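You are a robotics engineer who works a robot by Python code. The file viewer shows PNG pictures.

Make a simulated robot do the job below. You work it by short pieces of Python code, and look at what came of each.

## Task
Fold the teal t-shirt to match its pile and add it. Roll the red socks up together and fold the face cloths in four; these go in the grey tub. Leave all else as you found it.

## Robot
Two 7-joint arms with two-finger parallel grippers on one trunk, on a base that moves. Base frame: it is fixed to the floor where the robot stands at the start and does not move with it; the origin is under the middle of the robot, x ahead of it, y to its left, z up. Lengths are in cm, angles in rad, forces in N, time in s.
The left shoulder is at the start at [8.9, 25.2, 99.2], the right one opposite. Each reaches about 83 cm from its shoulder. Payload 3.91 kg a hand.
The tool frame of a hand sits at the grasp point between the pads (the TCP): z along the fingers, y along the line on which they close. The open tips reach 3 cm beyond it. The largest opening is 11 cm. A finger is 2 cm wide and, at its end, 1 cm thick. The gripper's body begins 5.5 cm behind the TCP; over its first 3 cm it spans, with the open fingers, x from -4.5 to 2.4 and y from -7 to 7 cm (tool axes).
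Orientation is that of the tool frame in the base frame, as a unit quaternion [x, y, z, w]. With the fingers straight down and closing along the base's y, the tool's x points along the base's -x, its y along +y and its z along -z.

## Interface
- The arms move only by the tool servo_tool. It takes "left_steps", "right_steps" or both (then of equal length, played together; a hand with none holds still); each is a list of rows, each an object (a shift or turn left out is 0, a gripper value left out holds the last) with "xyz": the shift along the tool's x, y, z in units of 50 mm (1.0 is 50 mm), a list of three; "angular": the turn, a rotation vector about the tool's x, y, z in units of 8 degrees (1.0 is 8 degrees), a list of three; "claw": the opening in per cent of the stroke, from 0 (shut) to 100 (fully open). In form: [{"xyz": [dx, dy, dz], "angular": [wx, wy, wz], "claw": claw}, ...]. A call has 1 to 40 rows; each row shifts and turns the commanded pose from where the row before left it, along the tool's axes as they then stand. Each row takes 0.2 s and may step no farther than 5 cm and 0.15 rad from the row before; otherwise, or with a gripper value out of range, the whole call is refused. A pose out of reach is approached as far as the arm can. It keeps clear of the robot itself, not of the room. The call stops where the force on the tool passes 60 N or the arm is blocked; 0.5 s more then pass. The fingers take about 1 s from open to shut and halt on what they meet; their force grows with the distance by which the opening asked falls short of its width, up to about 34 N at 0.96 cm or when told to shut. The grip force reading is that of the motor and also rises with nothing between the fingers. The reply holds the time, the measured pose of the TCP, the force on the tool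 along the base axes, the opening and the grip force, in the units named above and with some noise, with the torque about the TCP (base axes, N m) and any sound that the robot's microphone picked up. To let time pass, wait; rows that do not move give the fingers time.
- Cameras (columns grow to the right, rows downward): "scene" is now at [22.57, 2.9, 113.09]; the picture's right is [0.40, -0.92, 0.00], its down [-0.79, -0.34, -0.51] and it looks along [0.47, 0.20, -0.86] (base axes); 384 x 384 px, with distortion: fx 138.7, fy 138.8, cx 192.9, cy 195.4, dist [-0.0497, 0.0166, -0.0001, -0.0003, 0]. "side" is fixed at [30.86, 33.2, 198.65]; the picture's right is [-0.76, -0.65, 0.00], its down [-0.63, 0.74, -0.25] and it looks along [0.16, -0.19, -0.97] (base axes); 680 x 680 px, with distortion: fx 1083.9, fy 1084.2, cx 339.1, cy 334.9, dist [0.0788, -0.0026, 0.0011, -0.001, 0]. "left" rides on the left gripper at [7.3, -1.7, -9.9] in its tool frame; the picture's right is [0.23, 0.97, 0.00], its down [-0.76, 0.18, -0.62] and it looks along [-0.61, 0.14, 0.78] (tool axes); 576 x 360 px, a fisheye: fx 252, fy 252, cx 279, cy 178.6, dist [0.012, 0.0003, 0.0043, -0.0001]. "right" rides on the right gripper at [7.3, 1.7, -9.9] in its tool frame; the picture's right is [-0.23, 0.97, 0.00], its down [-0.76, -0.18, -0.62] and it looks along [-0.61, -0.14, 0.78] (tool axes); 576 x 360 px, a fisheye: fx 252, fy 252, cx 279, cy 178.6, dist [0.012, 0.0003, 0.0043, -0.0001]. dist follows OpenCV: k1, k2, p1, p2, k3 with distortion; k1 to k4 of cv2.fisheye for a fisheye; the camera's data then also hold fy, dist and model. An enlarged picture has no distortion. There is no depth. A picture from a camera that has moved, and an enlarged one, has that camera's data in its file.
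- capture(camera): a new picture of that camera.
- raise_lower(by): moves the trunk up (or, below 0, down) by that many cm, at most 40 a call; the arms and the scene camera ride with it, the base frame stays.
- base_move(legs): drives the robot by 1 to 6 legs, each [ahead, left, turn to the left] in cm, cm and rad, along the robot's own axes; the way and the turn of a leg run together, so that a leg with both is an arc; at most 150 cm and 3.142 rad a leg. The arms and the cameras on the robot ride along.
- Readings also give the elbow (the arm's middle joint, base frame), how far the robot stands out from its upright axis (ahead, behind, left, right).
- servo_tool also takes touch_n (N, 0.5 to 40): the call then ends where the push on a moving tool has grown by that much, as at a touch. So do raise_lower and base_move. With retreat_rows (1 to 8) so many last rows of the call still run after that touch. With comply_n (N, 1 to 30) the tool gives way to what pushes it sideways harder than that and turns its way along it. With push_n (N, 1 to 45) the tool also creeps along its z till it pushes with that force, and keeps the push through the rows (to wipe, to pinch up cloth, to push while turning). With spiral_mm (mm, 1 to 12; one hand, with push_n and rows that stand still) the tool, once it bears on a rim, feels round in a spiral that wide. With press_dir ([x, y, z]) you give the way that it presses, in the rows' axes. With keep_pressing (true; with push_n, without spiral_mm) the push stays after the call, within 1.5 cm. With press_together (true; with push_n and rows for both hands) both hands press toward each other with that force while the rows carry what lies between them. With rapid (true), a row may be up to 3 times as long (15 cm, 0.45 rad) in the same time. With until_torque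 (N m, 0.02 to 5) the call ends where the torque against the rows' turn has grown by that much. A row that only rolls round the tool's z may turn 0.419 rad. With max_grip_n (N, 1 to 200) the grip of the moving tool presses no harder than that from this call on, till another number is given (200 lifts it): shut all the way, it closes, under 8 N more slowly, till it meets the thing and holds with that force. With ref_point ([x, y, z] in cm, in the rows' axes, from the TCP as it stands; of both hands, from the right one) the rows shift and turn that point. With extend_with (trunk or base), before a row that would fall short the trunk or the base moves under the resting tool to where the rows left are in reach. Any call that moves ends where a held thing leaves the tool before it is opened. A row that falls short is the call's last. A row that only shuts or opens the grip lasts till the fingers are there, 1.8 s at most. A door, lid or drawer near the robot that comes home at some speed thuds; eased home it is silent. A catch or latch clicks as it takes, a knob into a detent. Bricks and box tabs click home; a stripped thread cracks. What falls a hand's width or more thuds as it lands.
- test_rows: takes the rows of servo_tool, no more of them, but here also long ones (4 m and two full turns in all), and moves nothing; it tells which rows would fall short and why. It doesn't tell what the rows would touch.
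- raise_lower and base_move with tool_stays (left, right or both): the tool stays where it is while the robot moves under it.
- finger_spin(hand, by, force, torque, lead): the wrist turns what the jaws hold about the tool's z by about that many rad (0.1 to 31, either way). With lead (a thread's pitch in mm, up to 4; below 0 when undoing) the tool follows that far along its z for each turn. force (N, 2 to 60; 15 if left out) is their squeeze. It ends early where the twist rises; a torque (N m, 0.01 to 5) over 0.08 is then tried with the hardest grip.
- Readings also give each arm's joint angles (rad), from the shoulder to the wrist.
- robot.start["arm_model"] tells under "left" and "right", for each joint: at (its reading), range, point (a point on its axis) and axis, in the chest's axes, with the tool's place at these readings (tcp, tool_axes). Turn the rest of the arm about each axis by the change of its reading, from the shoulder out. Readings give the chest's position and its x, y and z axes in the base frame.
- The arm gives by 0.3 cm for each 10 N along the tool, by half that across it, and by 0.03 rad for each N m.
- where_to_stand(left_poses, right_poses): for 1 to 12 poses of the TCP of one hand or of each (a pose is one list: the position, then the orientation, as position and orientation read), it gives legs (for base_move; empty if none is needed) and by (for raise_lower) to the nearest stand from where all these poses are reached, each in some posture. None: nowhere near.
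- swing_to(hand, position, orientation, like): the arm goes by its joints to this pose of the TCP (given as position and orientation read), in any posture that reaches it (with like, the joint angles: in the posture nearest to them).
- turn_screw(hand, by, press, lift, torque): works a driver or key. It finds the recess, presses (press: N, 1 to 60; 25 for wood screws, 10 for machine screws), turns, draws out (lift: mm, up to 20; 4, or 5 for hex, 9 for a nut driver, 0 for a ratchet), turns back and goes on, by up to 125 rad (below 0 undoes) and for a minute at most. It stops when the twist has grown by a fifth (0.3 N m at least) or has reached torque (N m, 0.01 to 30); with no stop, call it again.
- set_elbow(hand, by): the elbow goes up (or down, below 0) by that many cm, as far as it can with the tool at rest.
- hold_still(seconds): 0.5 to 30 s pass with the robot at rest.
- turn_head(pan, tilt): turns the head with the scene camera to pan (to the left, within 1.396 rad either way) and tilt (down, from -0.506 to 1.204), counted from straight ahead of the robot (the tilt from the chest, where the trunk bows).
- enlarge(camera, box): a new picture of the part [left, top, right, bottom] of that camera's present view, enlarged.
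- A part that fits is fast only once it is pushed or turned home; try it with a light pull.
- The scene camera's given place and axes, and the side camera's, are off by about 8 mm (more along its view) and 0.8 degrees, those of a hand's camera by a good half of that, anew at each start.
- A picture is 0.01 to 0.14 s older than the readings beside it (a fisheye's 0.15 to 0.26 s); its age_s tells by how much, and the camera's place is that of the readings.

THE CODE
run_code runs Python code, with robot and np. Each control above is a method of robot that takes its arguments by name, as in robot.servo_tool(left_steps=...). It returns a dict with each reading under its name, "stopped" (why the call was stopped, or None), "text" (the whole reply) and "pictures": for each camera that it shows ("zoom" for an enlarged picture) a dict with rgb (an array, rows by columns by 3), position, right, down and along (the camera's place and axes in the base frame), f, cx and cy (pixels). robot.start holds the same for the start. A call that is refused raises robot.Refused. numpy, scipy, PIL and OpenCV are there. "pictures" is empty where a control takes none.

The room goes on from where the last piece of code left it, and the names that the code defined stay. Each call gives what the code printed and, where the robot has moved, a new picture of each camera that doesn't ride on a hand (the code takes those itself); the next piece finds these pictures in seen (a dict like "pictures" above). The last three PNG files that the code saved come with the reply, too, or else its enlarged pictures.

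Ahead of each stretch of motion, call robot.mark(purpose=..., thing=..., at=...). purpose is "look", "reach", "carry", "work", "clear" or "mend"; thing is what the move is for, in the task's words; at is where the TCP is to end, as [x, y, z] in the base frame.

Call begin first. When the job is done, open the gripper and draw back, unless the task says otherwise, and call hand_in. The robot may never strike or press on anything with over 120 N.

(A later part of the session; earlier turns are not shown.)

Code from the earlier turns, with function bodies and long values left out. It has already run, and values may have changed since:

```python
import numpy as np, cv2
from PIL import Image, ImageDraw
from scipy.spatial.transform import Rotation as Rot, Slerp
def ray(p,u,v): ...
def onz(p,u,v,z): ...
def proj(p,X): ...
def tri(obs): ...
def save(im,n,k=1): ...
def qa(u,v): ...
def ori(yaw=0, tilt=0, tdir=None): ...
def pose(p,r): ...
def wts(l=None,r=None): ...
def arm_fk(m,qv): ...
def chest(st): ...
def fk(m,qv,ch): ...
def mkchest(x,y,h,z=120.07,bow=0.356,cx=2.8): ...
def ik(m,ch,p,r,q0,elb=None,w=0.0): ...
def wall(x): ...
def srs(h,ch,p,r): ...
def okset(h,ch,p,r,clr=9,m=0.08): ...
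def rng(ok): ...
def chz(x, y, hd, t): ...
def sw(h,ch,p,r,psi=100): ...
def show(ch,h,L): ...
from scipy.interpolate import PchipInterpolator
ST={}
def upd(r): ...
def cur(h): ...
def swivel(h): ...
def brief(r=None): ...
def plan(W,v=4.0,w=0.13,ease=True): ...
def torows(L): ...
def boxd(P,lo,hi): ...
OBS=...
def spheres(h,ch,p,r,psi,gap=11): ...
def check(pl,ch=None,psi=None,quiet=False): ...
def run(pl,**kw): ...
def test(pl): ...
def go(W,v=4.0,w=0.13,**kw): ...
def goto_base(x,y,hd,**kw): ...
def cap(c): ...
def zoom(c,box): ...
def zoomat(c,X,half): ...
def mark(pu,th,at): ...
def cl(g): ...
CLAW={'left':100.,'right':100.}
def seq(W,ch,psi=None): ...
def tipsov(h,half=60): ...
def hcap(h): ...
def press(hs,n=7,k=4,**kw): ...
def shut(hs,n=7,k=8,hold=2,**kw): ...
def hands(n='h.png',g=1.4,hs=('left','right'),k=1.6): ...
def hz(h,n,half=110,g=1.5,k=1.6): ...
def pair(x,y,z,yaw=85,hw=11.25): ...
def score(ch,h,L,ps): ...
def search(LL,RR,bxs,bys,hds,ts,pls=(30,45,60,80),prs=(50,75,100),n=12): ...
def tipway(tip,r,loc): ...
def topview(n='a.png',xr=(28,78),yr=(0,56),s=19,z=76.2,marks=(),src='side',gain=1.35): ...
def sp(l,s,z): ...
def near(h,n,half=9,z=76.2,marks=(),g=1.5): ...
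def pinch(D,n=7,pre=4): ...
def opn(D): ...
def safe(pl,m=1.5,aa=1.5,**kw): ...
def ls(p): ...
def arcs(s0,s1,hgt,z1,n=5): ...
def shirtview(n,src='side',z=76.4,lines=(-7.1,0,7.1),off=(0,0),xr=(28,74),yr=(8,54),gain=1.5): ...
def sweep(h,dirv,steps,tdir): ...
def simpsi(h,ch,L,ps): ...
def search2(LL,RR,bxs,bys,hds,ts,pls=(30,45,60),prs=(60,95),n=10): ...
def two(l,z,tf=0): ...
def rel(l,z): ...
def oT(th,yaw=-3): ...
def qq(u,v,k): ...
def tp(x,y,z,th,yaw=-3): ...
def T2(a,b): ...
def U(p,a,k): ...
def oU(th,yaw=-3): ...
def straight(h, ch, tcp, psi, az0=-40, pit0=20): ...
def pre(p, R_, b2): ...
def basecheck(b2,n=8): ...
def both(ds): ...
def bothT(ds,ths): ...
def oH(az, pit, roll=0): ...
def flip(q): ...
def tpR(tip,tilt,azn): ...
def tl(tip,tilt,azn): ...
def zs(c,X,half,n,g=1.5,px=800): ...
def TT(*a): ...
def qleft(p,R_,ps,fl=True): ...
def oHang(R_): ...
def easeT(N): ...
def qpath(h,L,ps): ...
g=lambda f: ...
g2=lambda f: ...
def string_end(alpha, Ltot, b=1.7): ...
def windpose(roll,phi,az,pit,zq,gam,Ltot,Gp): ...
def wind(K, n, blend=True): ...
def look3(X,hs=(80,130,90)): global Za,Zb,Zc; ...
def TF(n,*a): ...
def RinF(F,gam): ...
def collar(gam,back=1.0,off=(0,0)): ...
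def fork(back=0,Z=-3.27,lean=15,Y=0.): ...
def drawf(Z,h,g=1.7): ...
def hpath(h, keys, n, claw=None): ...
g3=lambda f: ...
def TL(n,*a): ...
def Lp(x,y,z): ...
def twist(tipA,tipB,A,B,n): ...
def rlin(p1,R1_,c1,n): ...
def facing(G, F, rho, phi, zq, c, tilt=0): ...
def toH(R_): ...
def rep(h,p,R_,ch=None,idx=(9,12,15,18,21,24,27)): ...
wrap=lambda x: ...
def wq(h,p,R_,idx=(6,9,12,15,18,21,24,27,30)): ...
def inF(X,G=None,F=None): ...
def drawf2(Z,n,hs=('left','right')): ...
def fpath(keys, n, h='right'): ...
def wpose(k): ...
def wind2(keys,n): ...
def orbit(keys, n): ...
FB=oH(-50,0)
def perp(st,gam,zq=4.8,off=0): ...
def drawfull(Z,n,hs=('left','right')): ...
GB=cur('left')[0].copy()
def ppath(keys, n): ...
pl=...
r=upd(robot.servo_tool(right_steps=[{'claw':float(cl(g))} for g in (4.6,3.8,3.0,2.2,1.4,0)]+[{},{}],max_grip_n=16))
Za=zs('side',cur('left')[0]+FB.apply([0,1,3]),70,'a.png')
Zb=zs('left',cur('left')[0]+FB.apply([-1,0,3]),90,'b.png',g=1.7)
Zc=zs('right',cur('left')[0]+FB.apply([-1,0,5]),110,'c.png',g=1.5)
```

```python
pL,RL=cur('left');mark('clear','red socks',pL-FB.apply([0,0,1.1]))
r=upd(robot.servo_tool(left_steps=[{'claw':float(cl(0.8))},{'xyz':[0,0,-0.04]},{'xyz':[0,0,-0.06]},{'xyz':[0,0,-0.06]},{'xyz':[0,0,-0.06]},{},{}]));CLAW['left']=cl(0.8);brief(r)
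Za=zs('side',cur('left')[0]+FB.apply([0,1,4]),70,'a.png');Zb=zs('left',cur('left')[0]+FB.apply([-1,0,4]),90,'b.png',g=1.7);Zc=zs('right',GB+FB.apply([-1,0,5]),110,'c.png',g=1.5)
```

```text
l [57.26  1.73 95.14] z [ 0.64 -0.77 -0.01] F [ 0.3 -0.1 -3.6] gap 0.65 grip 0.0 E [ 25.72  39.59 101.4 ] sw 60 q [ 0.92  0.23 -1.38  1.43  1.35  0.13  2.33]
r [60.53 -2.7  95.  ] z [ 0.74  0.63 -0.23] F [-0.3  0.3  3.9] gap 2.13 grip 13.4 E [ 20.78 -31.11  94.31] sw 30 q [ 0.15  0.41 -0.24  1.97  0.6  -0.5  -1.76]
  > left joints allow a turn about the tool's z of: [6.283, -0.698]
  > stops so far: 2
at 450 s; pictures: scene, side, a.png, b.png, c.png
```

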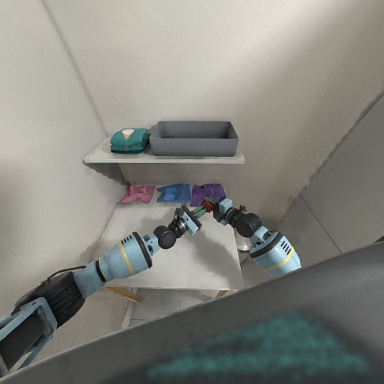

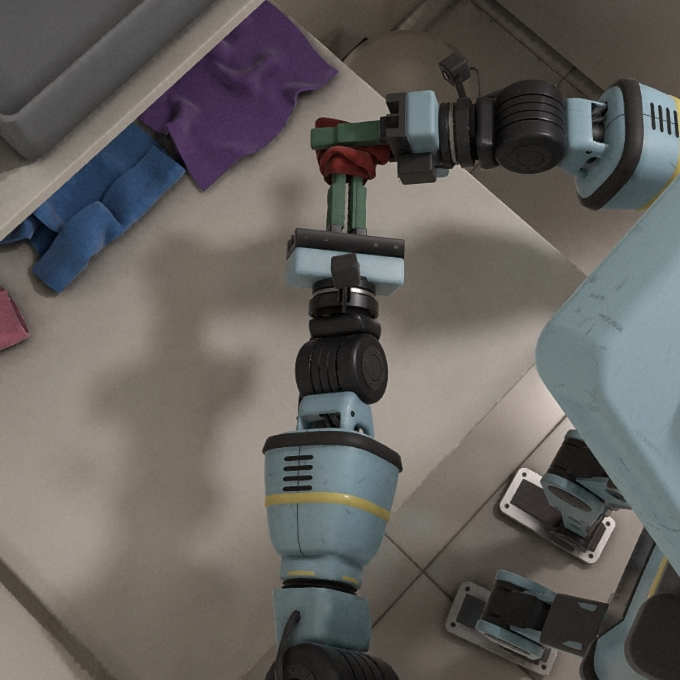

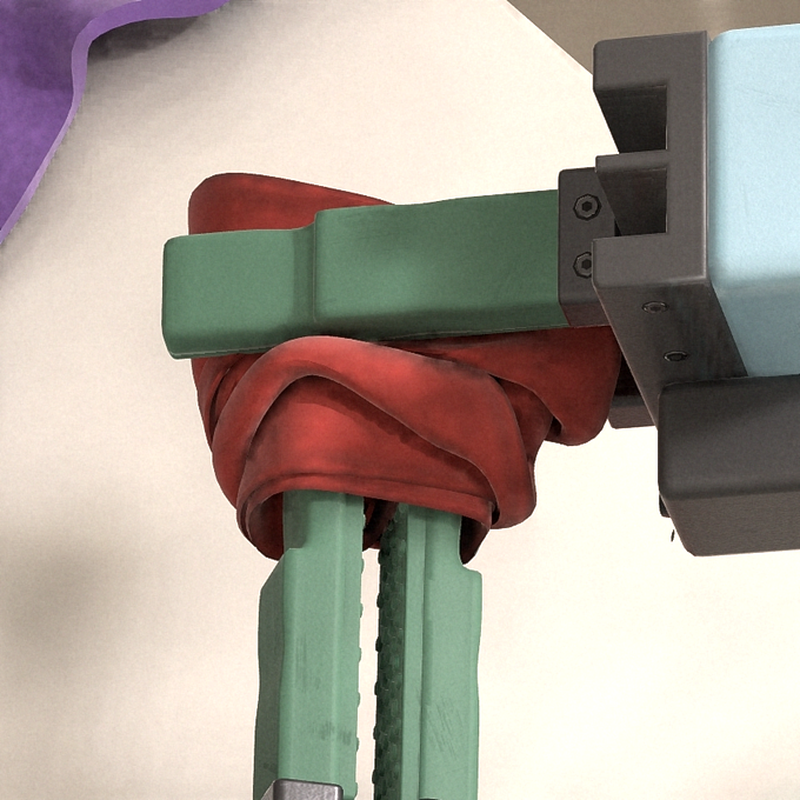

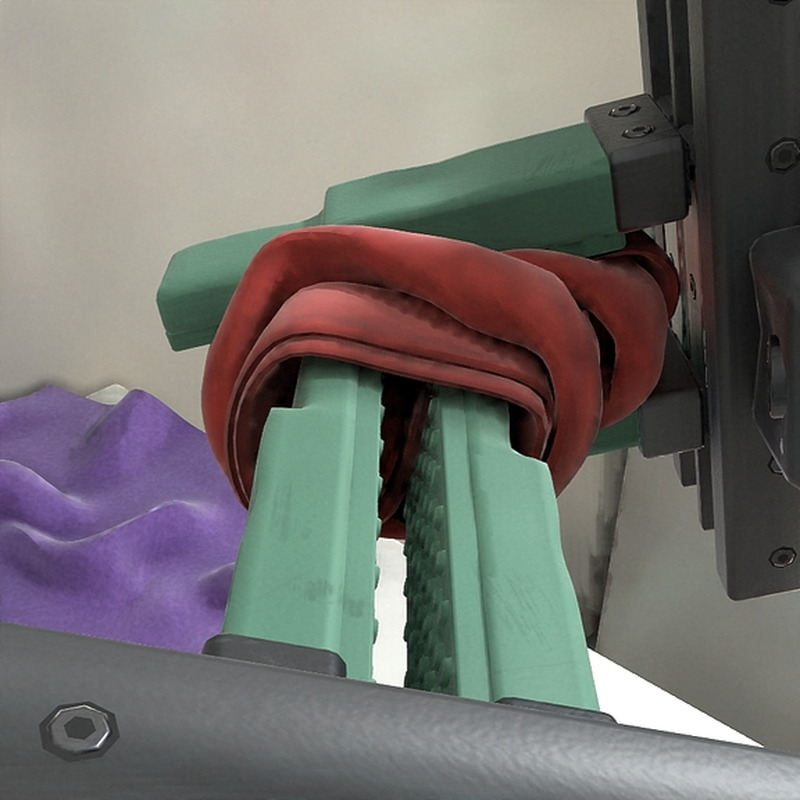

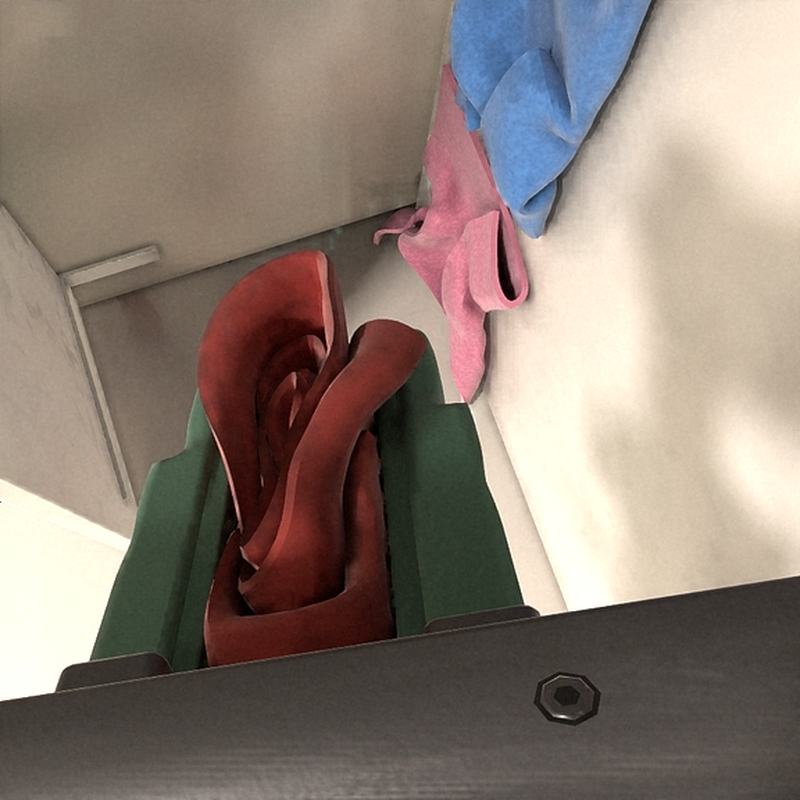

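```python
mark('work','red socks',cur('right')[0])
r=upd(robot.servo_tool(right_steps=[{'claw':0.},{},{}],max_grip_n=200));brief(r)
pL,RL=cur('left');mark('clear','red socks',pL-FB.apply([0,0,1.5]))
r=upd(robot.servo_tool(left_steps=[{'xyz':[0,0,-0.05]}]*6));brief(r)
Za=zs('side',cur('left')[0]+FB.apply([0,1,5]),70,'a.png');Zb=zs('left',cur('left')[0]+FB.apply([-1,0,5]),90,'b.png',g=1.7);Zc=zs('right',GB+FB.apply([-1,0,5]),110,'c.png',g=1.5)
```

```text
l [57.23  1.72 95.13] z [ 0.64 -0.77 -0.02] F [ 0.4 -0.8 -3.3] gap 0.65 grip 0.0 E [ 25.72  39.59 101.4 ] sw 60 q [ 0.92  0.23 -1.38  1.43  1.35  0.13  2.33]
r [60.51 -2.74 95.01] z [ 0.74  0.63 -0.23] F [-0.2  0.9  3.7] gap 1.81 grip 31.3 E [ 20.79 -31.1   94.41] sw 30 q [ 0.15  0.42 -0.24  1.97  0.6  -0.5  -1.76]
  > right joints allow a turn about the tool's z of: [1.571, -3.84]
  > stops so far: 2
l [56.49  2.56 95.12] z [ 0.64 -0.77 -0.02] F [ 7.2 -8.4 -5.5] gap 0.65 grip 0.0 E [ 24.81  40.4  100.97] sw 60 q [ 0.89  0.26 -1.35  1.47  1.36  0.11  2.3 ]
r [60.28 -2.4  95.07] z [ 0.74  0.63 -0.23] F [-6.9  8.5  5.9] gap 1.76 grip 29.3 E [ 20.69 -31.    94.31] sw 30 q [ 0.14  0.41 -0.25  1.98  0.6  -0.5  -1.76]
  > left joints allow a turn about the tool's z of: [6.283, -0.698]
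  > stops so far: 2
at 452 s; pictures: scene, side, a.png, b.png, c.png
```

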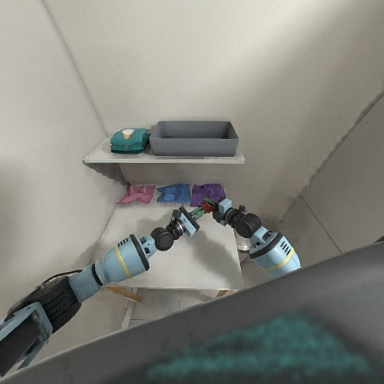

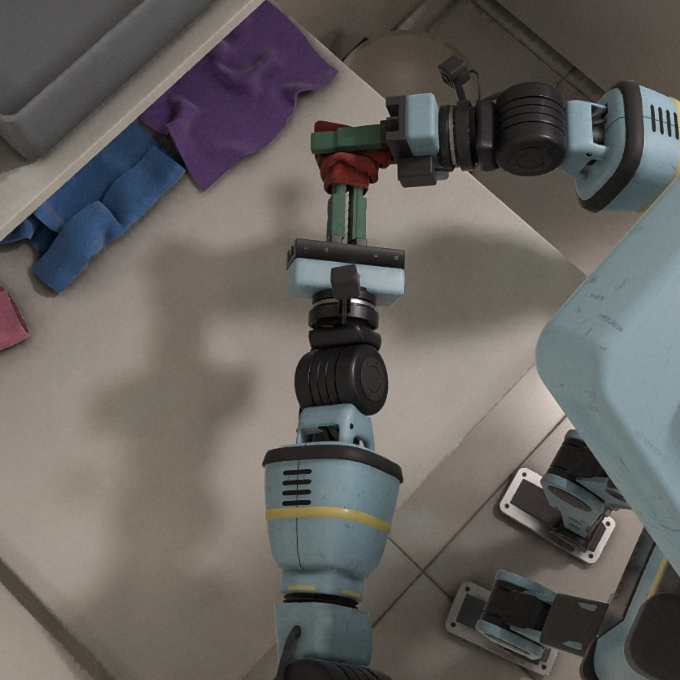

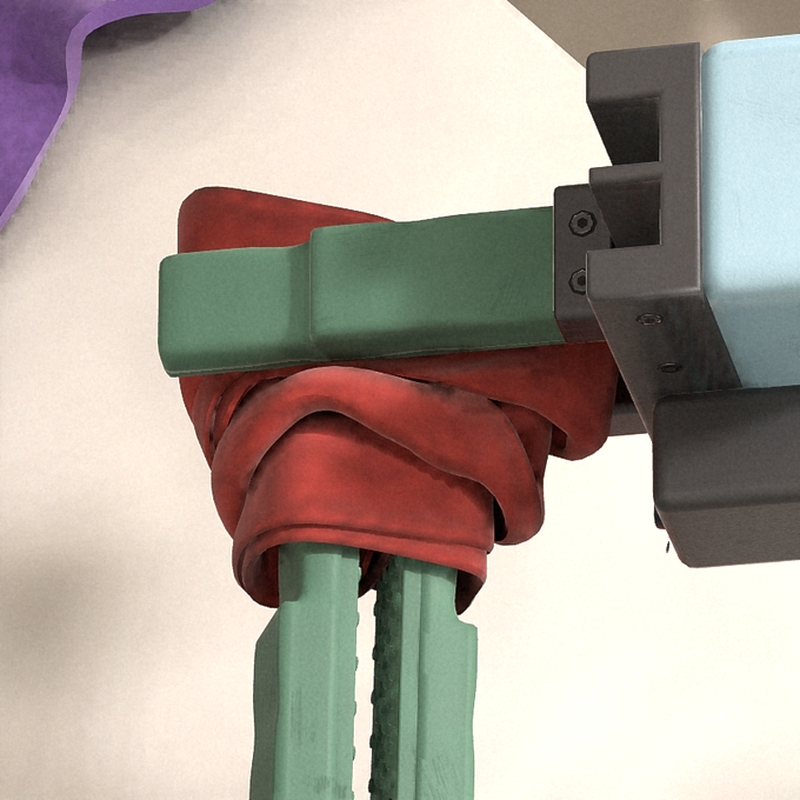

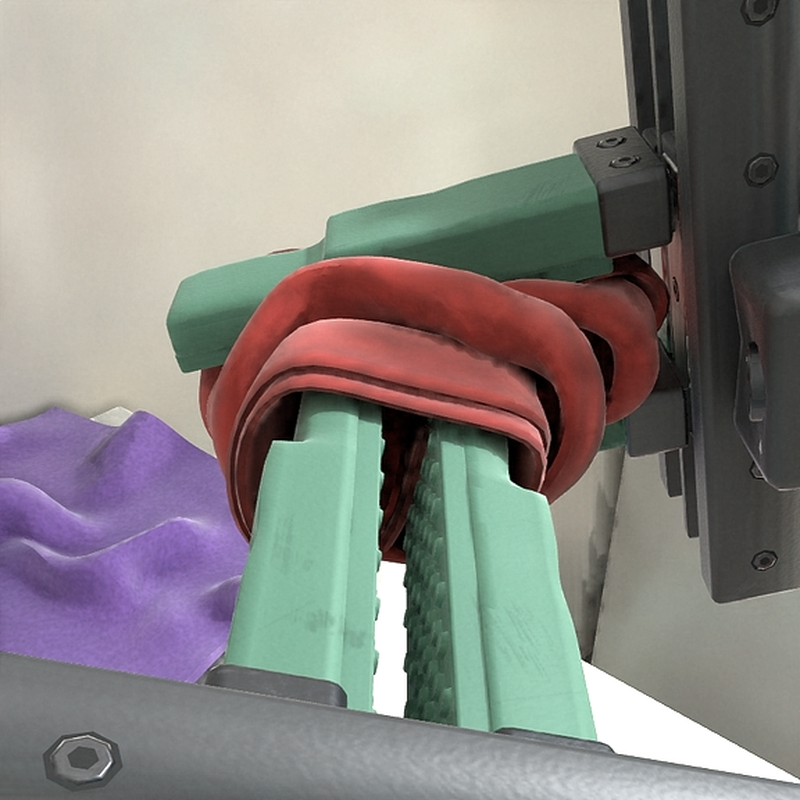

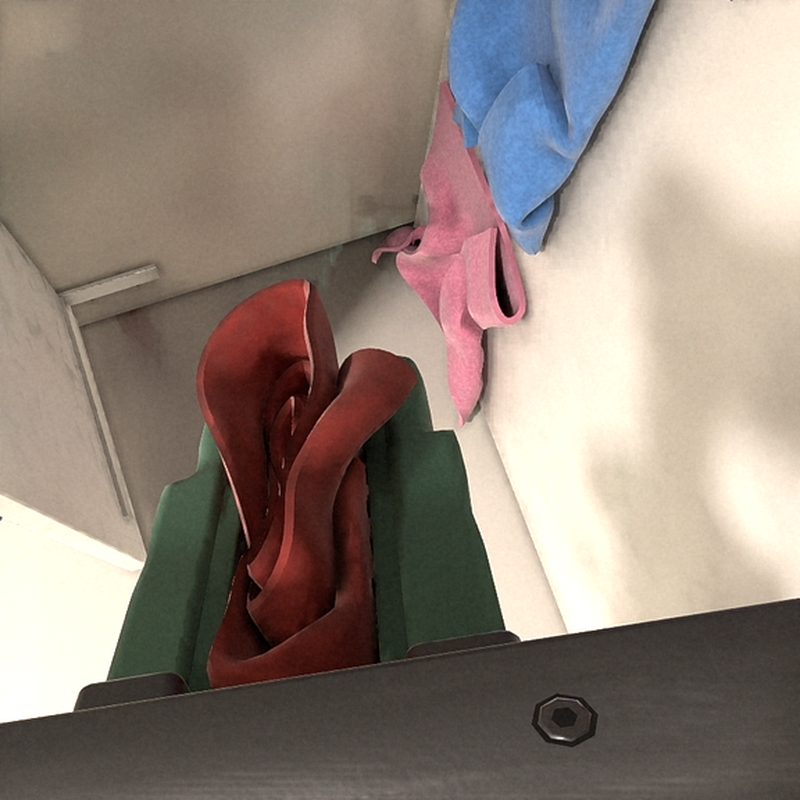

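```python
mark('clear','red socks',cur('left')[0]-FB.apply([0,0,0.6]))
r=upd(robot.servo_tool(left_steps=[{'angular':[0,0,0.5]},{'angular':[0,0,0.8]},{'angular':[0,0,0.8]},{'angular':[0,0,0.8],'xyz':[0,0,-0.03]},{'angular':[0,0,0.8],'xyz':[0,0,-0.04]},{'angular':[0,0,0.5],'xyz':[0,0,-0.04]}]));brief(r)
Za=zs('side',cur('left')[0]+FB.apply([0,1,5]),70,'a.png');Zb=zs('left',cur('left')[0]+FB.apply([-1,0,5]),90,'b.png',g=1.7);Zc=zs('right',GB+FB.apply([-1,0,5]),110,'c.png',g=1.5)
```

```text
l [55.93  3.36 95.2 ] z [ 0.64 -0.77 -0.01] F [ 0.1  0.2 -0.2] gap 0.81 grip 0.1 E [23.4 40.7 99.9] sw 55 q [ 0.84  0.27 -1.28  1.5   1.12  0.08  1.9 ]
r [60.53 -2.8  94.9 ] z [ 0.74  0.63 -0.24] F [-0.6  0.   0.9] gap 1.73 grip 28.6 E [ 20.81 -31.2   94.4 ] sw 30 q [ 0.15  0.42 -0.24  1.97  0.6  -0.5  -1.76]
  > left joints allow a turn about the tool's z of: [6.283, -1.396]
  > stops so far: 2
at 455 s; pictures: scene, side, a.png, b.png, c.png
```

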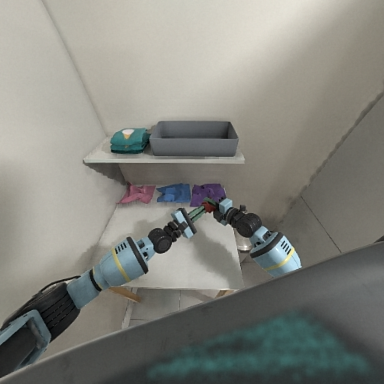

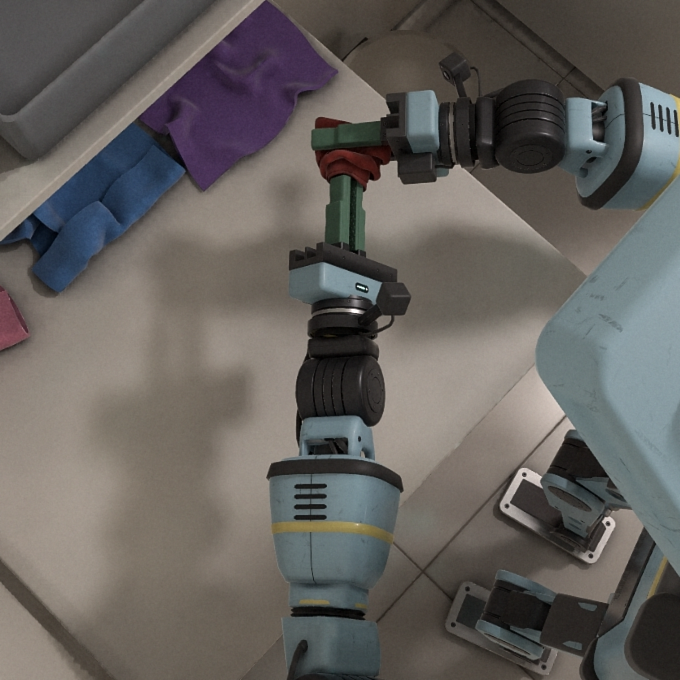

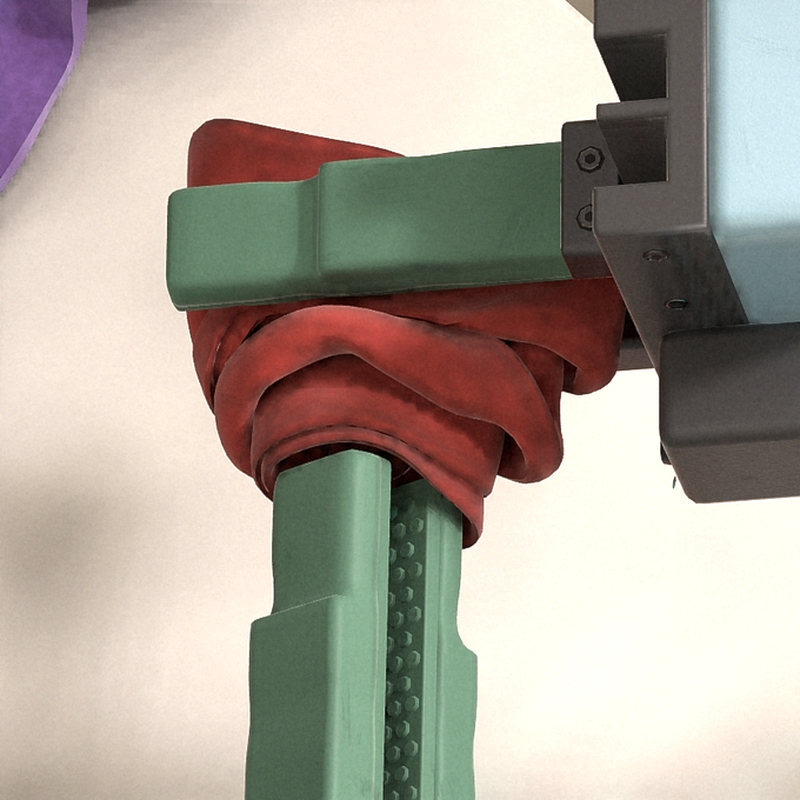

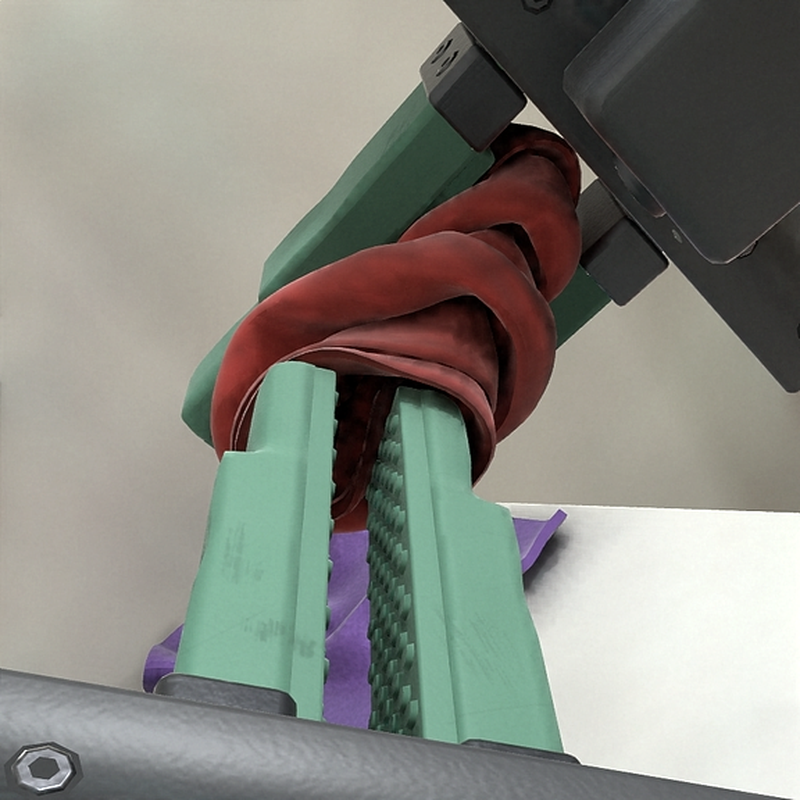

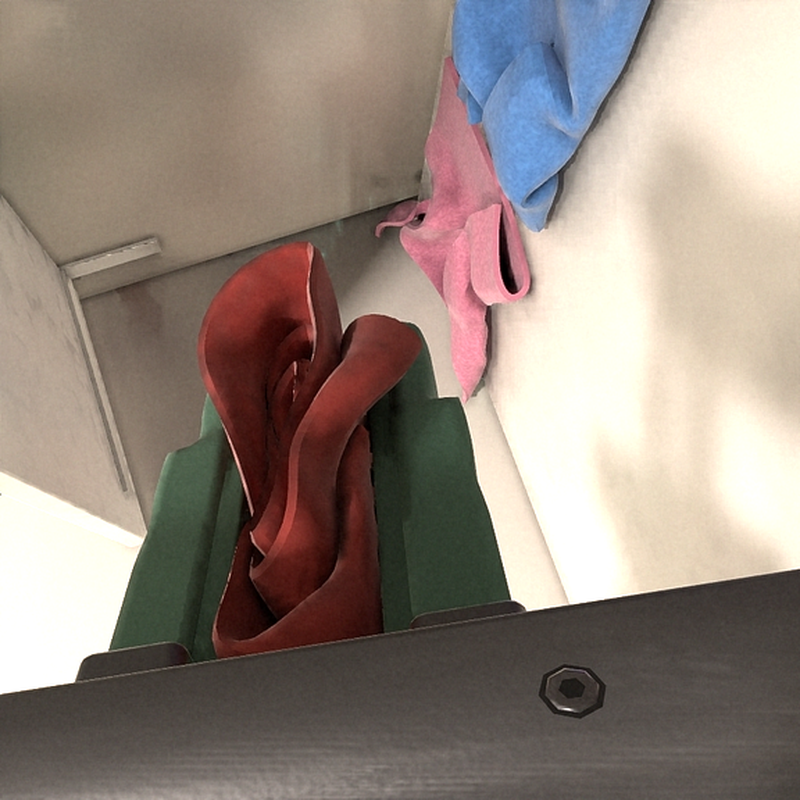

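```python
def mch(x,y,hd,t):
    # chest from the present measured one for t near 25.5, else the model
    return chz(x,y,hd,t)
print(chest(ST),chz(9.14,5.04,13,25.5))
for b in ((13,10,22),(14,11,20),(12,8,20)):
    ch=chz(*b,25.5);print(b)
    rep('right',(85,-10,115),ori(87,12,0),ch)
    rep('right',(85,8,115),ori(0,20,10),ch)
    rep('right',(85,8,115),ori(180,20,10),ch)
```

```text
(array([  8.05,   4.93, 125.49]), array([[ 0.96, -0.23,  0.16],
       [ 0.22,  0.97,  0.04],
       [-0.17,  0.  ,  0.99]])) (array([ 10.66,   5.39, 125.48]), array([[ 0.94, -0.22,  0.27],
       [ 0.22,  0.97,  0.06],
       [-0.28,  0.  ,  0.96]]))
(13, 10, 22)
right [ 85 -10 115] W [ 81. -10. 134.] maxEy 4.7 [(45, 0.05), (60, 0.18), (75, 0.32), (90, 0.48), (105, 0.52), (120, 0.17), (135, -0.12)]
right [ 85   8 115] W [ 79.   7. 133.] maxEy 12.1 [(45, 0.18), (60, 0.3), (75, 0.43), (90, 0.57), (105, 0.67), (120, 0.38), (135, 0.1)]
right [ 85   8 115] W [ 79.   7. 133.] maxEy 12.1 [(45, 0.18), (60, 0.3), (75, 0.43), (90, 0.57), (105, 0.67), (120, 0.38), (135, 0.1)]
(14, 11, 20)
right [ 85 -10 115] W [ 81. -10. 134.] maxEy 5.2 [(45, 0.05), (60, 0.18), (75, 0.32), (90, 0.48), (105, 0.53), (120, 0.18), (135, -0.11)]
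right [ 85   8 115] W [ 79.   7. 133.] maxEy 12.7 [(45, 0.17), (60, 0.29), (75, 0.42), (90, 0.57), (105, 0.68), (120, 0.39), (135, 0.12)]
right [ 85   8 115] W [ 79.   7. 133.] maxEy 12.7 [(45, 0.17), (60, 0.29), (75, 0.42), (90, 0.57), (105, 0.68), (120, 0.39), (135, 0.12)]
(12, 8, 20)
right [ 85 -10 115] W [ 81. -10. 134.] maxEy 1.7 [(45, 0.1), (60, 0.21), (75, 0.34), (90, 0.48), (105, 0.59), (120, 0.26), (135, -0.02)]
right [ 85   8 115] W [ 79.   7. 133.] maxEy 8.3 [(45, 0.25), (60, 0.35), (75, 0.46), (90, 0.58), (105, 0.71), (120, 0.43), (135, 0.16)]
right [ 85   8 115] W [ 79.   7. 133.] maxEy 8.3 [(45, 0.25), (60, 0.35), (75, 0.46), (90, 0.58), (105, 0.71), (120, 0.43), (135, 0.16)]
at 455 s; pictures: none, as the robot has not moved
```

```python
Zs=zs('scene',np.array([85,3,114.]),52,'a.png',g=1.3)
Zs2=zs('scene',np.array([85,17,76.]),58,'b.png',g=1.4)
hands('c.png')
```

```text
at 455 s; pictures: a.png, b.png, c.png
```

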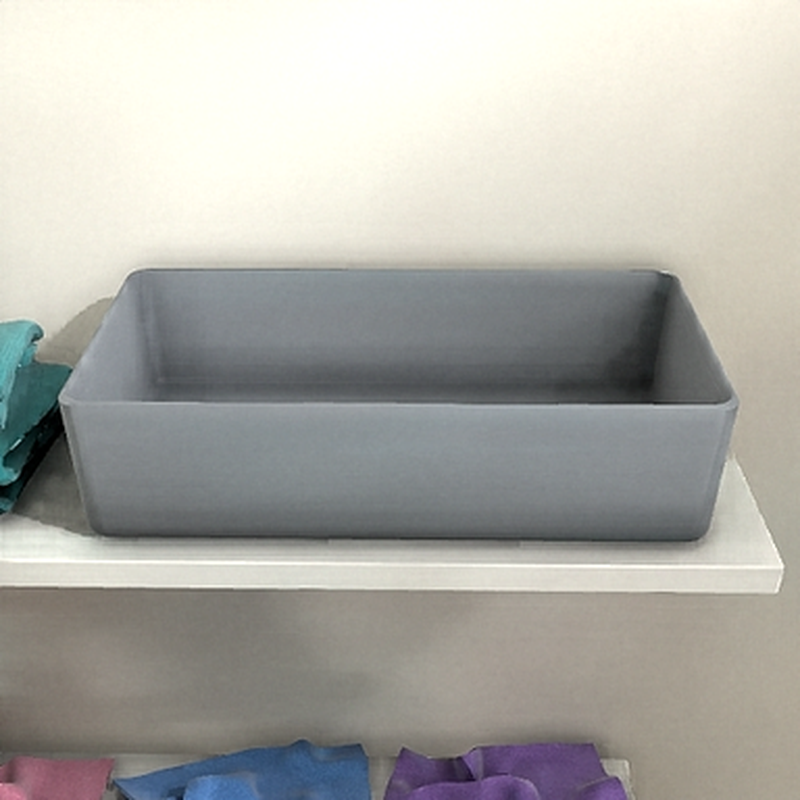

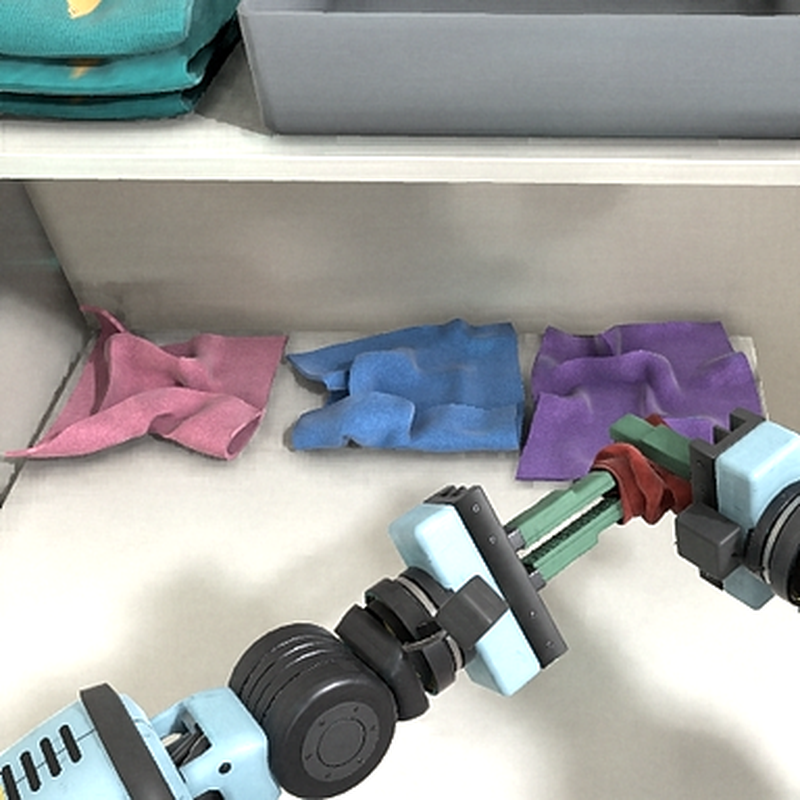

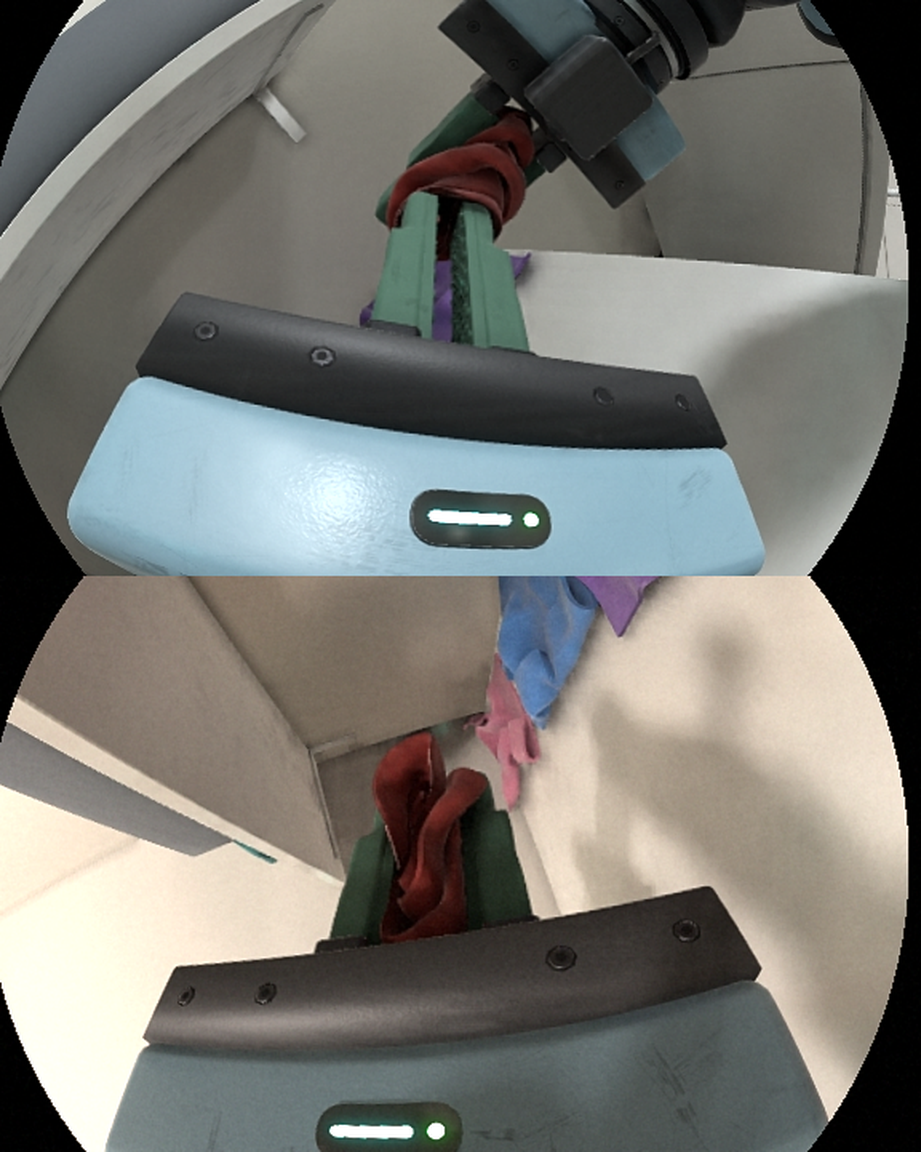

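```python
def chb(b2,dt=0):
    bx,by,bh=ST['robot x, y, heading'];c,Rc=chest(ST);Q=Rot.from_euler('z',np.radians(b2[2])-bh)
    return Q.apply(c-[bx,by,0])+[b2[0],b2[1],dt],Q.as_matrix()@Rc
B2=(13,10.5,22);ch2=chb(B2)
def wq2(h,p,R_,ch,idx=(9,15,21,24)):
    o=srs(h,ch,np.array(p,float),R_)
    if o is None: print(h,p,'oor');return
    Q,E,mg,W=o;print(h,p,'maxEy',E[:,1].max().round(0))
    for i in idx:
        S=spheres(h,ch,np.array(p,float),R_,i*5)[0];P=np.array([s[1] for s in S]);rd=np.array([s[2] for s in S])
        print('   psi',i*5,Q[i].round(2),'E',E[i].round(0),{k:round(float((boxd(P,*OBS[k])-rd).min()),1) for k in('shelf','tub','lwall','table')})
wq2('right',(85,-10,115),oT(12),ch2)
wq2('left',(58,22,80),oT(8),ch2)
wq2('left',(58,22,80),ori(-93,8,-3),ch2)
wq2('left',(40,22,82),oT(50),ch2)
wq2('right',(58,2,80),oT(8),ch2)
wq2('right',(40,2,82),oT(50),ch2)
wq2('right',(75,-5,79),oU(40),ch2)
wq2('right',(75,-5,79),ori(0,40,0),ch2)
```

```text
right (85, -10, 115) maxEy 2.0
   psi 45 [ 1.47  0.67 -0.63  1.04  0.82 -1.89 -1.09] E [ 55. -20. 120.] {'shelf': 7.9, 'tub': -0.1, 'lwall': 57.2, 'table': 37.9}
   psi 75 [ 1.74  0.82 -1.28  1.04  1.3  -1.66 -0.95] E [ 55. -24. 126.] {'shelf': 7.9, 'tub': -0.1, 'lwall': 57.2, 'table': 43.4}
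   psi 105 [ 2.1   0.8  -2.    1.04  1.75 -1.39 -0.94] E [ 54. -24. 133.] {'shelf': 7.9, 'tub': -0.1, 'lwall': 57.2, 'table': 43.4}
   psi 120 [ 2.25  0.73 -2.33  1.04  1.98 -1.26 -0.98] E [ 53. -23. 136.] {'shelf': 7.9, 'tub': -0.1, 'lwall': 57.2, 'table': 43.4}
left (58, 22, 80) maxEy 41.0
   psi 45 [ 0.97 -0.1  -1.17  1.03  0.61 -1.39  2.13] E [ 29.  38. 103.] {'shelf': 13.8, 'tub': 18.0, 'lwall': 11.8, 'table': 8.8}
   psi 75 [ 1.21 -0.05 -1.61  1.03  1.01 -1.2   2.32] E [ 33.  41. 108.] {'shelf': 13.8, 'tub': 18.0, 'lwall': 9.0, 'table': 8.8}
   psi 105 [ 1.44 -0.12 -2.05  1.03  1.41 -0.95  2.43] E [ 35.  40. 114.] {'shelf': 13.8, 'tub': 18.0, 'lwall': 9.5, 'table': 8.8}
   psi 120 [ 1.55 -0.19 -2.27  1.03  1.64 -0.81  2.43] E [ 37.  38. 117.] {'shelf': 13.8, 'tub': 18.0, 'lwall': 11.1, 'table': 8.8}
left (58, 22, 80) maxEy 41.0
   psi 45 [ 0.97 -0.1  -1.17  1.03  0.61 -1.39 -1.01] E [ 29.  38. 103.] {'shelf': 13.8, 'tub': 18.0, 'lwall': 11.8, 'table': 8.8}
   psi 75 [ 1.21 -0.05 -1.61  1.03  1.01 -1.2  -0.82] E [ 33.  41. 108.] {'shelf': 13.8, 'tub': 18.0, 'lwall': 9.0, 'table': 8.8}
   psi 105 [ 1.44 -0.12 -2.05  1.03  1.41 -0.95 -0.72] E [ 35.  40. 114.] {'shelf': 13.8, 'tub': 18.0, 'lwall': 9.5, 'table': 8.8}
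   psi 120 [ 1.55 -0.19 -2.27  1.03  1.64 -0.81 -0.71] E [ 37.  38. 117.] {'shelf': 13.8, 'tub': 18.0, 'lwall': 11.1, 'table': 8.8}
left (40, 22, 82) maxEy 52.0
   psi 45 [ 0.61  0.46 -1.55  2.02 -0.37 -1.22  2.84] E [12. 50. 97.] {'shelf': 37.5, 'tub': 41.7, 'lwall': 0.1, 'table': 5.4}
   psi 75 [ 1.06  0.36 -2.04  2.02 -0.24 -1.36 -2.99] E [ 23.  52. 104.] {'shelf': 37.5, 'tub': 41.7, 'lwall': -1.9, 'table': 5.4}
   psi 105 [ 1.4   0.1  -2.43  2.02 -0.06 -1.43 -2.53] E [ 32.  47. 112.] {'shelf': 35.4, 'tub': 41.7, 'lwall': 2.6, 'table': 5.4}
   psi 120 [ 1.53 -0.08 -2.58  2.02  0.04 -1.44 -2.3 ] E [ 35.  42. 116.] {'shelf': 32.4, 'tub': 39.0, 'lwall': 7.0, 'table': 5.4}
right (58, 2, 80) maxEy 18.0
   psi 45 [ 0.43  0.56 -0.62  1.82  0.48 -1.63 -0.48] E [ 38. -24.  98.] {'shelf': 12.9, 'tub': 17.1, 'lwall': 46.6, 'table': 8.8}
   psi 75 [ 0.84  0.8  -1.23  1.82  0.76 -1.37 -0.14] E [ 47. -27. 106.] {'shelf': 12.9, 'tub': 17.1, 'lwall': 46.6, 'table': 8.8}
   psi 105 [ 1.4   0.79 -1.98  1.82  0.96 -1.05  0.16] E [ 53. -24. 116.] {'shelf': 10.5, 'tub': 14.2, 'lwall': 46.6, 'table': 8.8}
   psi 120 [ 1.63  0.68 -2.3   1.82  1.03 -0.87  0.3 ] E [ 55. -20. 120.] {'shelf': 9.6, 'tub': 12.9, 'lwall': 46.6, 'table': 8.8}
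right (40, 2, 82) maxEy 21.0
   psi 45 [ 0.63  0.62 -1.8   2.2  -0.43 -1.98  0.48] E [ 41. -24.  99.] {'shelf': 25.1, 'tub': 29.8, 'lwall': 47.6, 'table': 5.2}
   psi 75 [ 1.08  0.41 -2.3   2.2   0.02 -2.08  1.  ] E [ 49. -14. 104.] {'shelf': 15.4, 'tub': 19.1, 'lwall': 47.6, 'table': 5.2}
   psi 105 [ 1.37  0.05 -2.64  2.2   0.46 -1.97  1.52] E [ 51.  -1. 111.] {'shelf': 14.0, 'tub': 17.1, 'lwall': 47.6, 'table': 5.2}
   psi 120 [ 1.46 -0.15 -2.77  2.2   0.64 -1.84  1.74] E [ 49.   5. 114.] {'shelf': 16.2, 'tub': 19.2, 'lwall': 43.8, 'table': 5.2}
right (75, -5, 79) maxEy 11.0
   psi 45 [ 0.43  0.53 -0.45  1.48  0.05 -1.05 -2.21] E [ 39. -23.  98.] {'shelf': 10.9, 'tub': 15.1, 'lwall': 51.6, 'table': 5.2}
   psi 75 [ 0.72  0.79 -1.03  1.48  0.2  -1.   -1.79] E [ 45. -27. 104.] {'shelf': 10.9, 'tub': 15.1, 'lwall': 51.6, 'table': 5.2}
   psi 105 [ 1.21  0.84 -1.79  1.48  0.33 -0.9  -1.35] E [ 51. -26. 112.] {'shelf': 8.2, 'tub': 12.5, 'lwall': 51.6, 'table': 5.2}
   psi 120 [ 1.44  0.77 -2.15  1.48  0.37 -0.84 -1.13] E [ 53. -23. 116.] {'shelf': 6.8, 'tub': 11.0, 'lwall': 51.6, 'table': 5.2}
right (75, -5, 79) maxEy 11.0
   psi 45 [ 0.42  0.54 -0.43  1.49  0.08 -1.02  0.87] E [ 38. -24.  98.] {'shelf': 10.9, 'tub': 15.1, 'lwall': 51.8, 'table': 3.3}
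   psi 75 [ 0.7   0.8  -1.01  1.49  0.21 -0.96  1.3 ] E [ 45. -27. 104.] {'shelf': 10.9, 'tub': 15.1, 'lwall': 51.8, 'table': 3.3}
   psi 105 [ 1.2   0.86 -1.78  1.49  0.32 -0.86  1.75] E [ 51. -26. 112.] {'shelf': 8.3, 'tub': 12.5, 'lwall': 51.8, 'table': 3.3}
   psi 120 [ 1.43  0.79 -2.15  1.49  0.34 -0.8   1.98] E [ 53. -24. 116.] {'shelf': 6.9, 'tub': 11.0, 'lwall': 51.8, 'table': 3.3}
at 455 s; pictures: none, as the robot has not moved
```

```python
B2=(12,9,22);ch2=chb(B2)
pLt,RLt=pre((57,21,90),ori(-93,12,-3),B2);pRt,RRt=pre((72,-8,127),oT(25),B2)
print(pLt,toH(RLt),pRt,toH(RRt),toH(cur('left')[1]),toH(cur('right')[1]))
wq2('left',(57,21,90),ori(-93,12,-3),ch2);wq2('right',(72,-8,127),oT(25),ch2)
```

```text
[55.46  9.86 90.  ] [-11.99  78.   -90.  ] [ 65.74 -21.13 127.  ] [-11.99  65.    90.  ] [-50.06   0.3   47.95] [40.25 13.6  89.6 ]
left (57, 21, 90) maxEy 44.0
   psi 45 [ 1.03 -0.01 -1.1   1.35  0.63 -1.61 -0.92] E [ 29.  40. 105.] {'shelf': 13.5, 'tub': 17.1, 'lwall': 10.0, 'table': 18.4}
   psi 75 [ 1.33  0.07 -1.53  1.35  1.01 -1.36 -0.69] E [ 32.  44. 112.] {'shelf': 13.5, 'tub': 17.1, 'lwall': 6.0, 'table': 18.4}
   psi 105 [ 1.64  0.01 -1.96  1.35  1.36 -1.05 -0.56] E [ 35.  43. 121.] {'shelf': 13.5, 'tub': 17.1, 'lwall': 6.5, 'table': 18.4}
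   psi 120 [ 1.78 -0.06 -2.17  1.35  1.55 -0.88 -0.53] E [ 36.  41. 125.] {'shelf': 13.5, 'tub': 17.1, 'lwall': 8.4, 'table': 18.4}
right (72, -8, 127) maxEy 12.0
   psi 45 [ 1.47  0.77 -0.53  1.72  0.93 -2.21 -0.7 ] E [ 53. -25. 121.] {'shelf': 14.3, 'tub': 13.8, 'lwall': 55.9, 'table': 39.4}
   psi 75 [ 1.94  1.01 -1.26  1.72  1.35 -1.84 -0.52] E [ 50. -31. 130.] {'shelf': 19.4, 'tub': 13.8, 'lwall': 55.9, 'table': 47.2}
   psi 105 [ 2.63  0.95 -2.2   1.72  1.68 -1.43 -0.49] E [ 46. -32. 141.] {'shelf': 19.4, 'tub': 13.8, 'lwall': 55.9, 'table': 52.4}
   psi 120 [ 2.84  0.81 -2.54  1.72  1.85 -1.23 -0.53] E [ 43. -30. 146.] {'shelf': 19.4, 'tub': 13.8, 'lwall': 55.9, 'table': 53.8}
at 455 s; pictures: none, as the robot has not moved
```

```python
p0=cur('left')[0]
LL=hpath('left',[(0,p0,(-50,0,48)),(0.15,p0+FB.apply([0,0,-4.5]),(-48,6,70)),(0.55,(53,10,92.5),(-30,45,170)),(1,pLt,(-12,78,270))],32,claw=cl(4))
LR=hpath('right',[(0,cur('right')[0],toH(cur('right')[1])),(0.15,(60.8,-4.5,96.5),(38,16,90)),(0.6,(62,-14,113),(12,45,90)),(1,pRt,(-12,62,90))],32)
pl={'left':LL,'right':LR}
print(qpath('left',LL[::4],np.linspace(55,90,9)).round(1))
if safe(pl,m=2,aa=2,psi={'left':75,'right':70}):
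    mark('carry','red socks',pRt)
    r=run(pl);print(basecheck(B2))
```

```text
max step 0.157 1.2
max step 0.059 1.6
[[  0.8   0.3  -1.3   1.5   1.2   0.1   1.8  23.6  40.8 100.2]
 [  0.9   0.4  -1.4   1.7   2.3   0.1   0.5  22.3  44.7 101.2]
 [  0.9   0.5  -1.4   1.8   2.9   0.3  -0.5  23.1  46.6 103.2]
 [  1.1   0.5  -1.5   1.9   3.3   0.6  -1.2  25.5  47.1 105.9]
 [  1.1   0.4  -1.5   1.8   3.5   0.9  -1.9  27.7  45.5 107.1]
 [  1.2   0.3  -1.6   1.8   3.7   1.1  -2.3  30.6  43.6 109.8]
 [  1.3   0.2  -1.6   1.7   3.9   1.2  -2.8  33.   41.3 112.4]
 [  1.4   0.1  -1.7   1.5   4.1   1.2  -3.3  34.8  38.6 114.7]
 [  1.5   0.1  -1.7   1.4   4.3   1.2  -3.8  35.9  36.1 116.4]]
left rows 32 margin (np.float64(-0.06), 8, array([ 1.09,  0.47, -1.6 ,  1.78, -0.47, -0.36,  3.06])) out of reach [] {'lwall': (2.3, 'elbow', 11)}
right rows 32 margin (np.float64(0.12), 32, array([ 1.82,  1.  , -1.1 ,  1.76,  1.25, -1.89, -0.52])) out of reach [] {}
arm-arm (np.float64(9.9), 'body', 'body', 0)
Traceback (most recent call last):
  File "code187", line 8, in <module>
    r=run(pl);print(basecheck(B2))
Refused: row 11 steps farther than a row can; nothing moved
at 455 s; pictures: scene, side
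```

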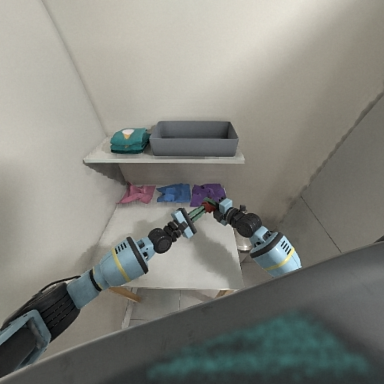

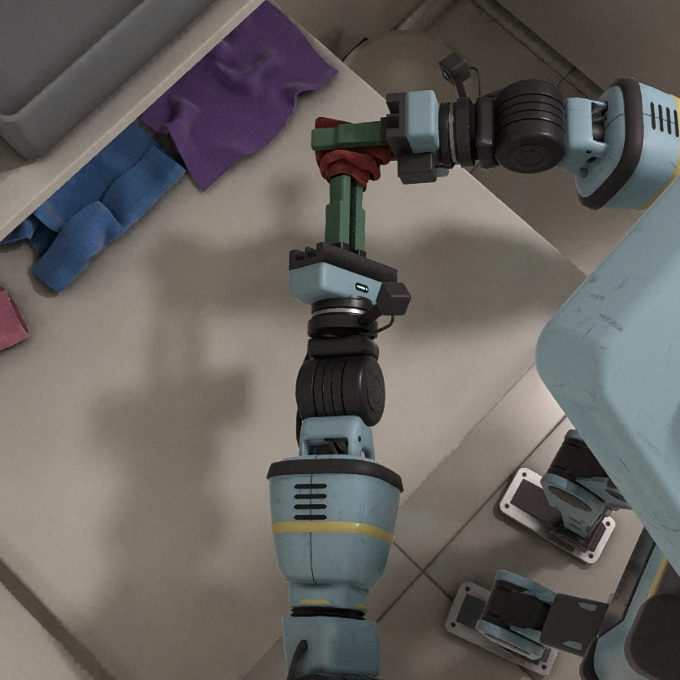

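```python
LL=hpath('left',[(0,p0,(-50,0,48)),(0.1,(53.8,5.5,94.6),(-54,9,52)),(0.25,(53,6.5,92.5),(-54,26,75)),(0.6,(54,8,90.5),(-38,55,165)),(1,pLt,(-12,78,270))],38,claw=cl(4))
LR=hpath('right',[(0,cur('right')[0],toH(cur('right')[1])),(0.12,(61.5,-4.5,96.5),(38,16,90)),(0.6,(62,-15,113),(12,45,90)),(1,pRt,(-12,62,90))],38)
pl={'left':LL,'right':LR}
for ps in (np.linspace(55,90,13),np.linspace(55,55,13)): print(qpath('left',LL[:12:2]+LL[14::4],ps).round(1))
print(safe(pl,m=2,aa=2,psi={'left':75,'right':70}))
```

```text
max step 0.12 1.0
max step 0.045 1.3
[[  0.8   0.3  -1.3   1.5   1.2   0.1   1.8  23.6  40.8 100.2]
 [  0.9   0.3  -1.4   1.6   1.5   0.1   1.5  23.9  42.9 101.4]
 [  0.9   0.4  -1.3   1.6   0.7  -0.1   2.3  23.3  44.2 101.7]
 [  1.    0.4  -1.4   1.7   0.5  -0.2   2.5  24.4  45.3 103.4]
 [  1.    0.4  -1.4   1.7   0.6  -0.3   2.2  24.7  45.4 103.8]
 [  1.1   0.4  -1.5   1.7   0.6  -0.4   2.2  26.3  45.8 105.7]
 [  1.1   0.4  -1.5   1.7   0.7  -0.6   1.7  27.6  45.  106.6]
 [  1.2   0.3  -1.6   1.7   0.7  -0.8   1.4  29.9  43.9 109. ]
 [  1.3   0.3  -1.6   1.7   0.7  -0.9   1.   32.1  42.4 111.4]
 [  1.3   0.2  -1.6   1.6   0.8  -1.    0.6  33.1  40.7 112.1]
 [  1.4   0.1  -1.7   1.5   1.   -1.1   0.2  34.5  39.  114.2]
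 [  1.4   0.1  -1.7   1.4   1.1  -1.2  -0.3  35.1  37.4 114.7]
 [  1.5   0.1  -1.7   1.4   1.2  -1.2  -0.6  35.9  36.1 116.4]]
[[  0.8   0.3  -1.3   1.5   1.2   0.1   1.8  23.6  40.8 100.2]
 [  0.8   0.3  -1.3   1.6   2.2  -0.    0.8  22.8  42.2 100.2]
 [  0.8   0.4  -1.2   1.6   1.1  -0.1   1.9  22.2  43.4 100.4]
 [  0.8   0.4  -1.2   1.7   0.9  -0.3   2.   22.2  43.9 100.7]
 [  0.8   0.4  -1.2   1.7   0.8  -0.4   1.9  22.5  44.  101. ]
 [  0.9   0.4  -1.2   1.7   0.8  -0.5   1.8  23.1  43.9 101.3]
 [  0.9   0.3  -1.2   1.7   0.7  -0.7   1.5  24.5  43.1 102. ]
 [  1.    0.3  -1.2   1.7   0.6  -0.9   1.1  26.   41.8 102.8]
 [  1.    0.2  -1.3   1.7   0.6  -1.1   0.7  27.6  40.2 103.5]
 [  1.    0.2  -1.3   1.6   0.6  -1.3   0.3  28.9  38.6 104.3]
 [  1.1   0.1  -1.3   1.5   0.7  -1.4  -0.1  30.1  37.  105.2]
 [  1.1   0.1  -1.3   1.4   0.7  -1.5  -0.5  31.1  35.5 106. ]
 [  1.1   0.   -1.2   1.4   0.8  -1.5  -0.8  31.8  34.3 106.8]]
left rows 38 margin (np.float64(0.03), 7, array([ 1.11,  0.42, -1.58,  1.68,  0.11, -0.2 ,  2.97])) out of reach [] {'lwall': (3.6, 'elbow', 8)}
right rows 38 margin (np.float64(0.12), 38, array([ 1.82,  1.  , -1.1 ,  1.76,  1.25, -1.89, -0.52])) out of reach [] {}
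arm-arm (np.float64(9.9), 'body', 'body', 0)
True
at 455 s; pictures: scene, side
```

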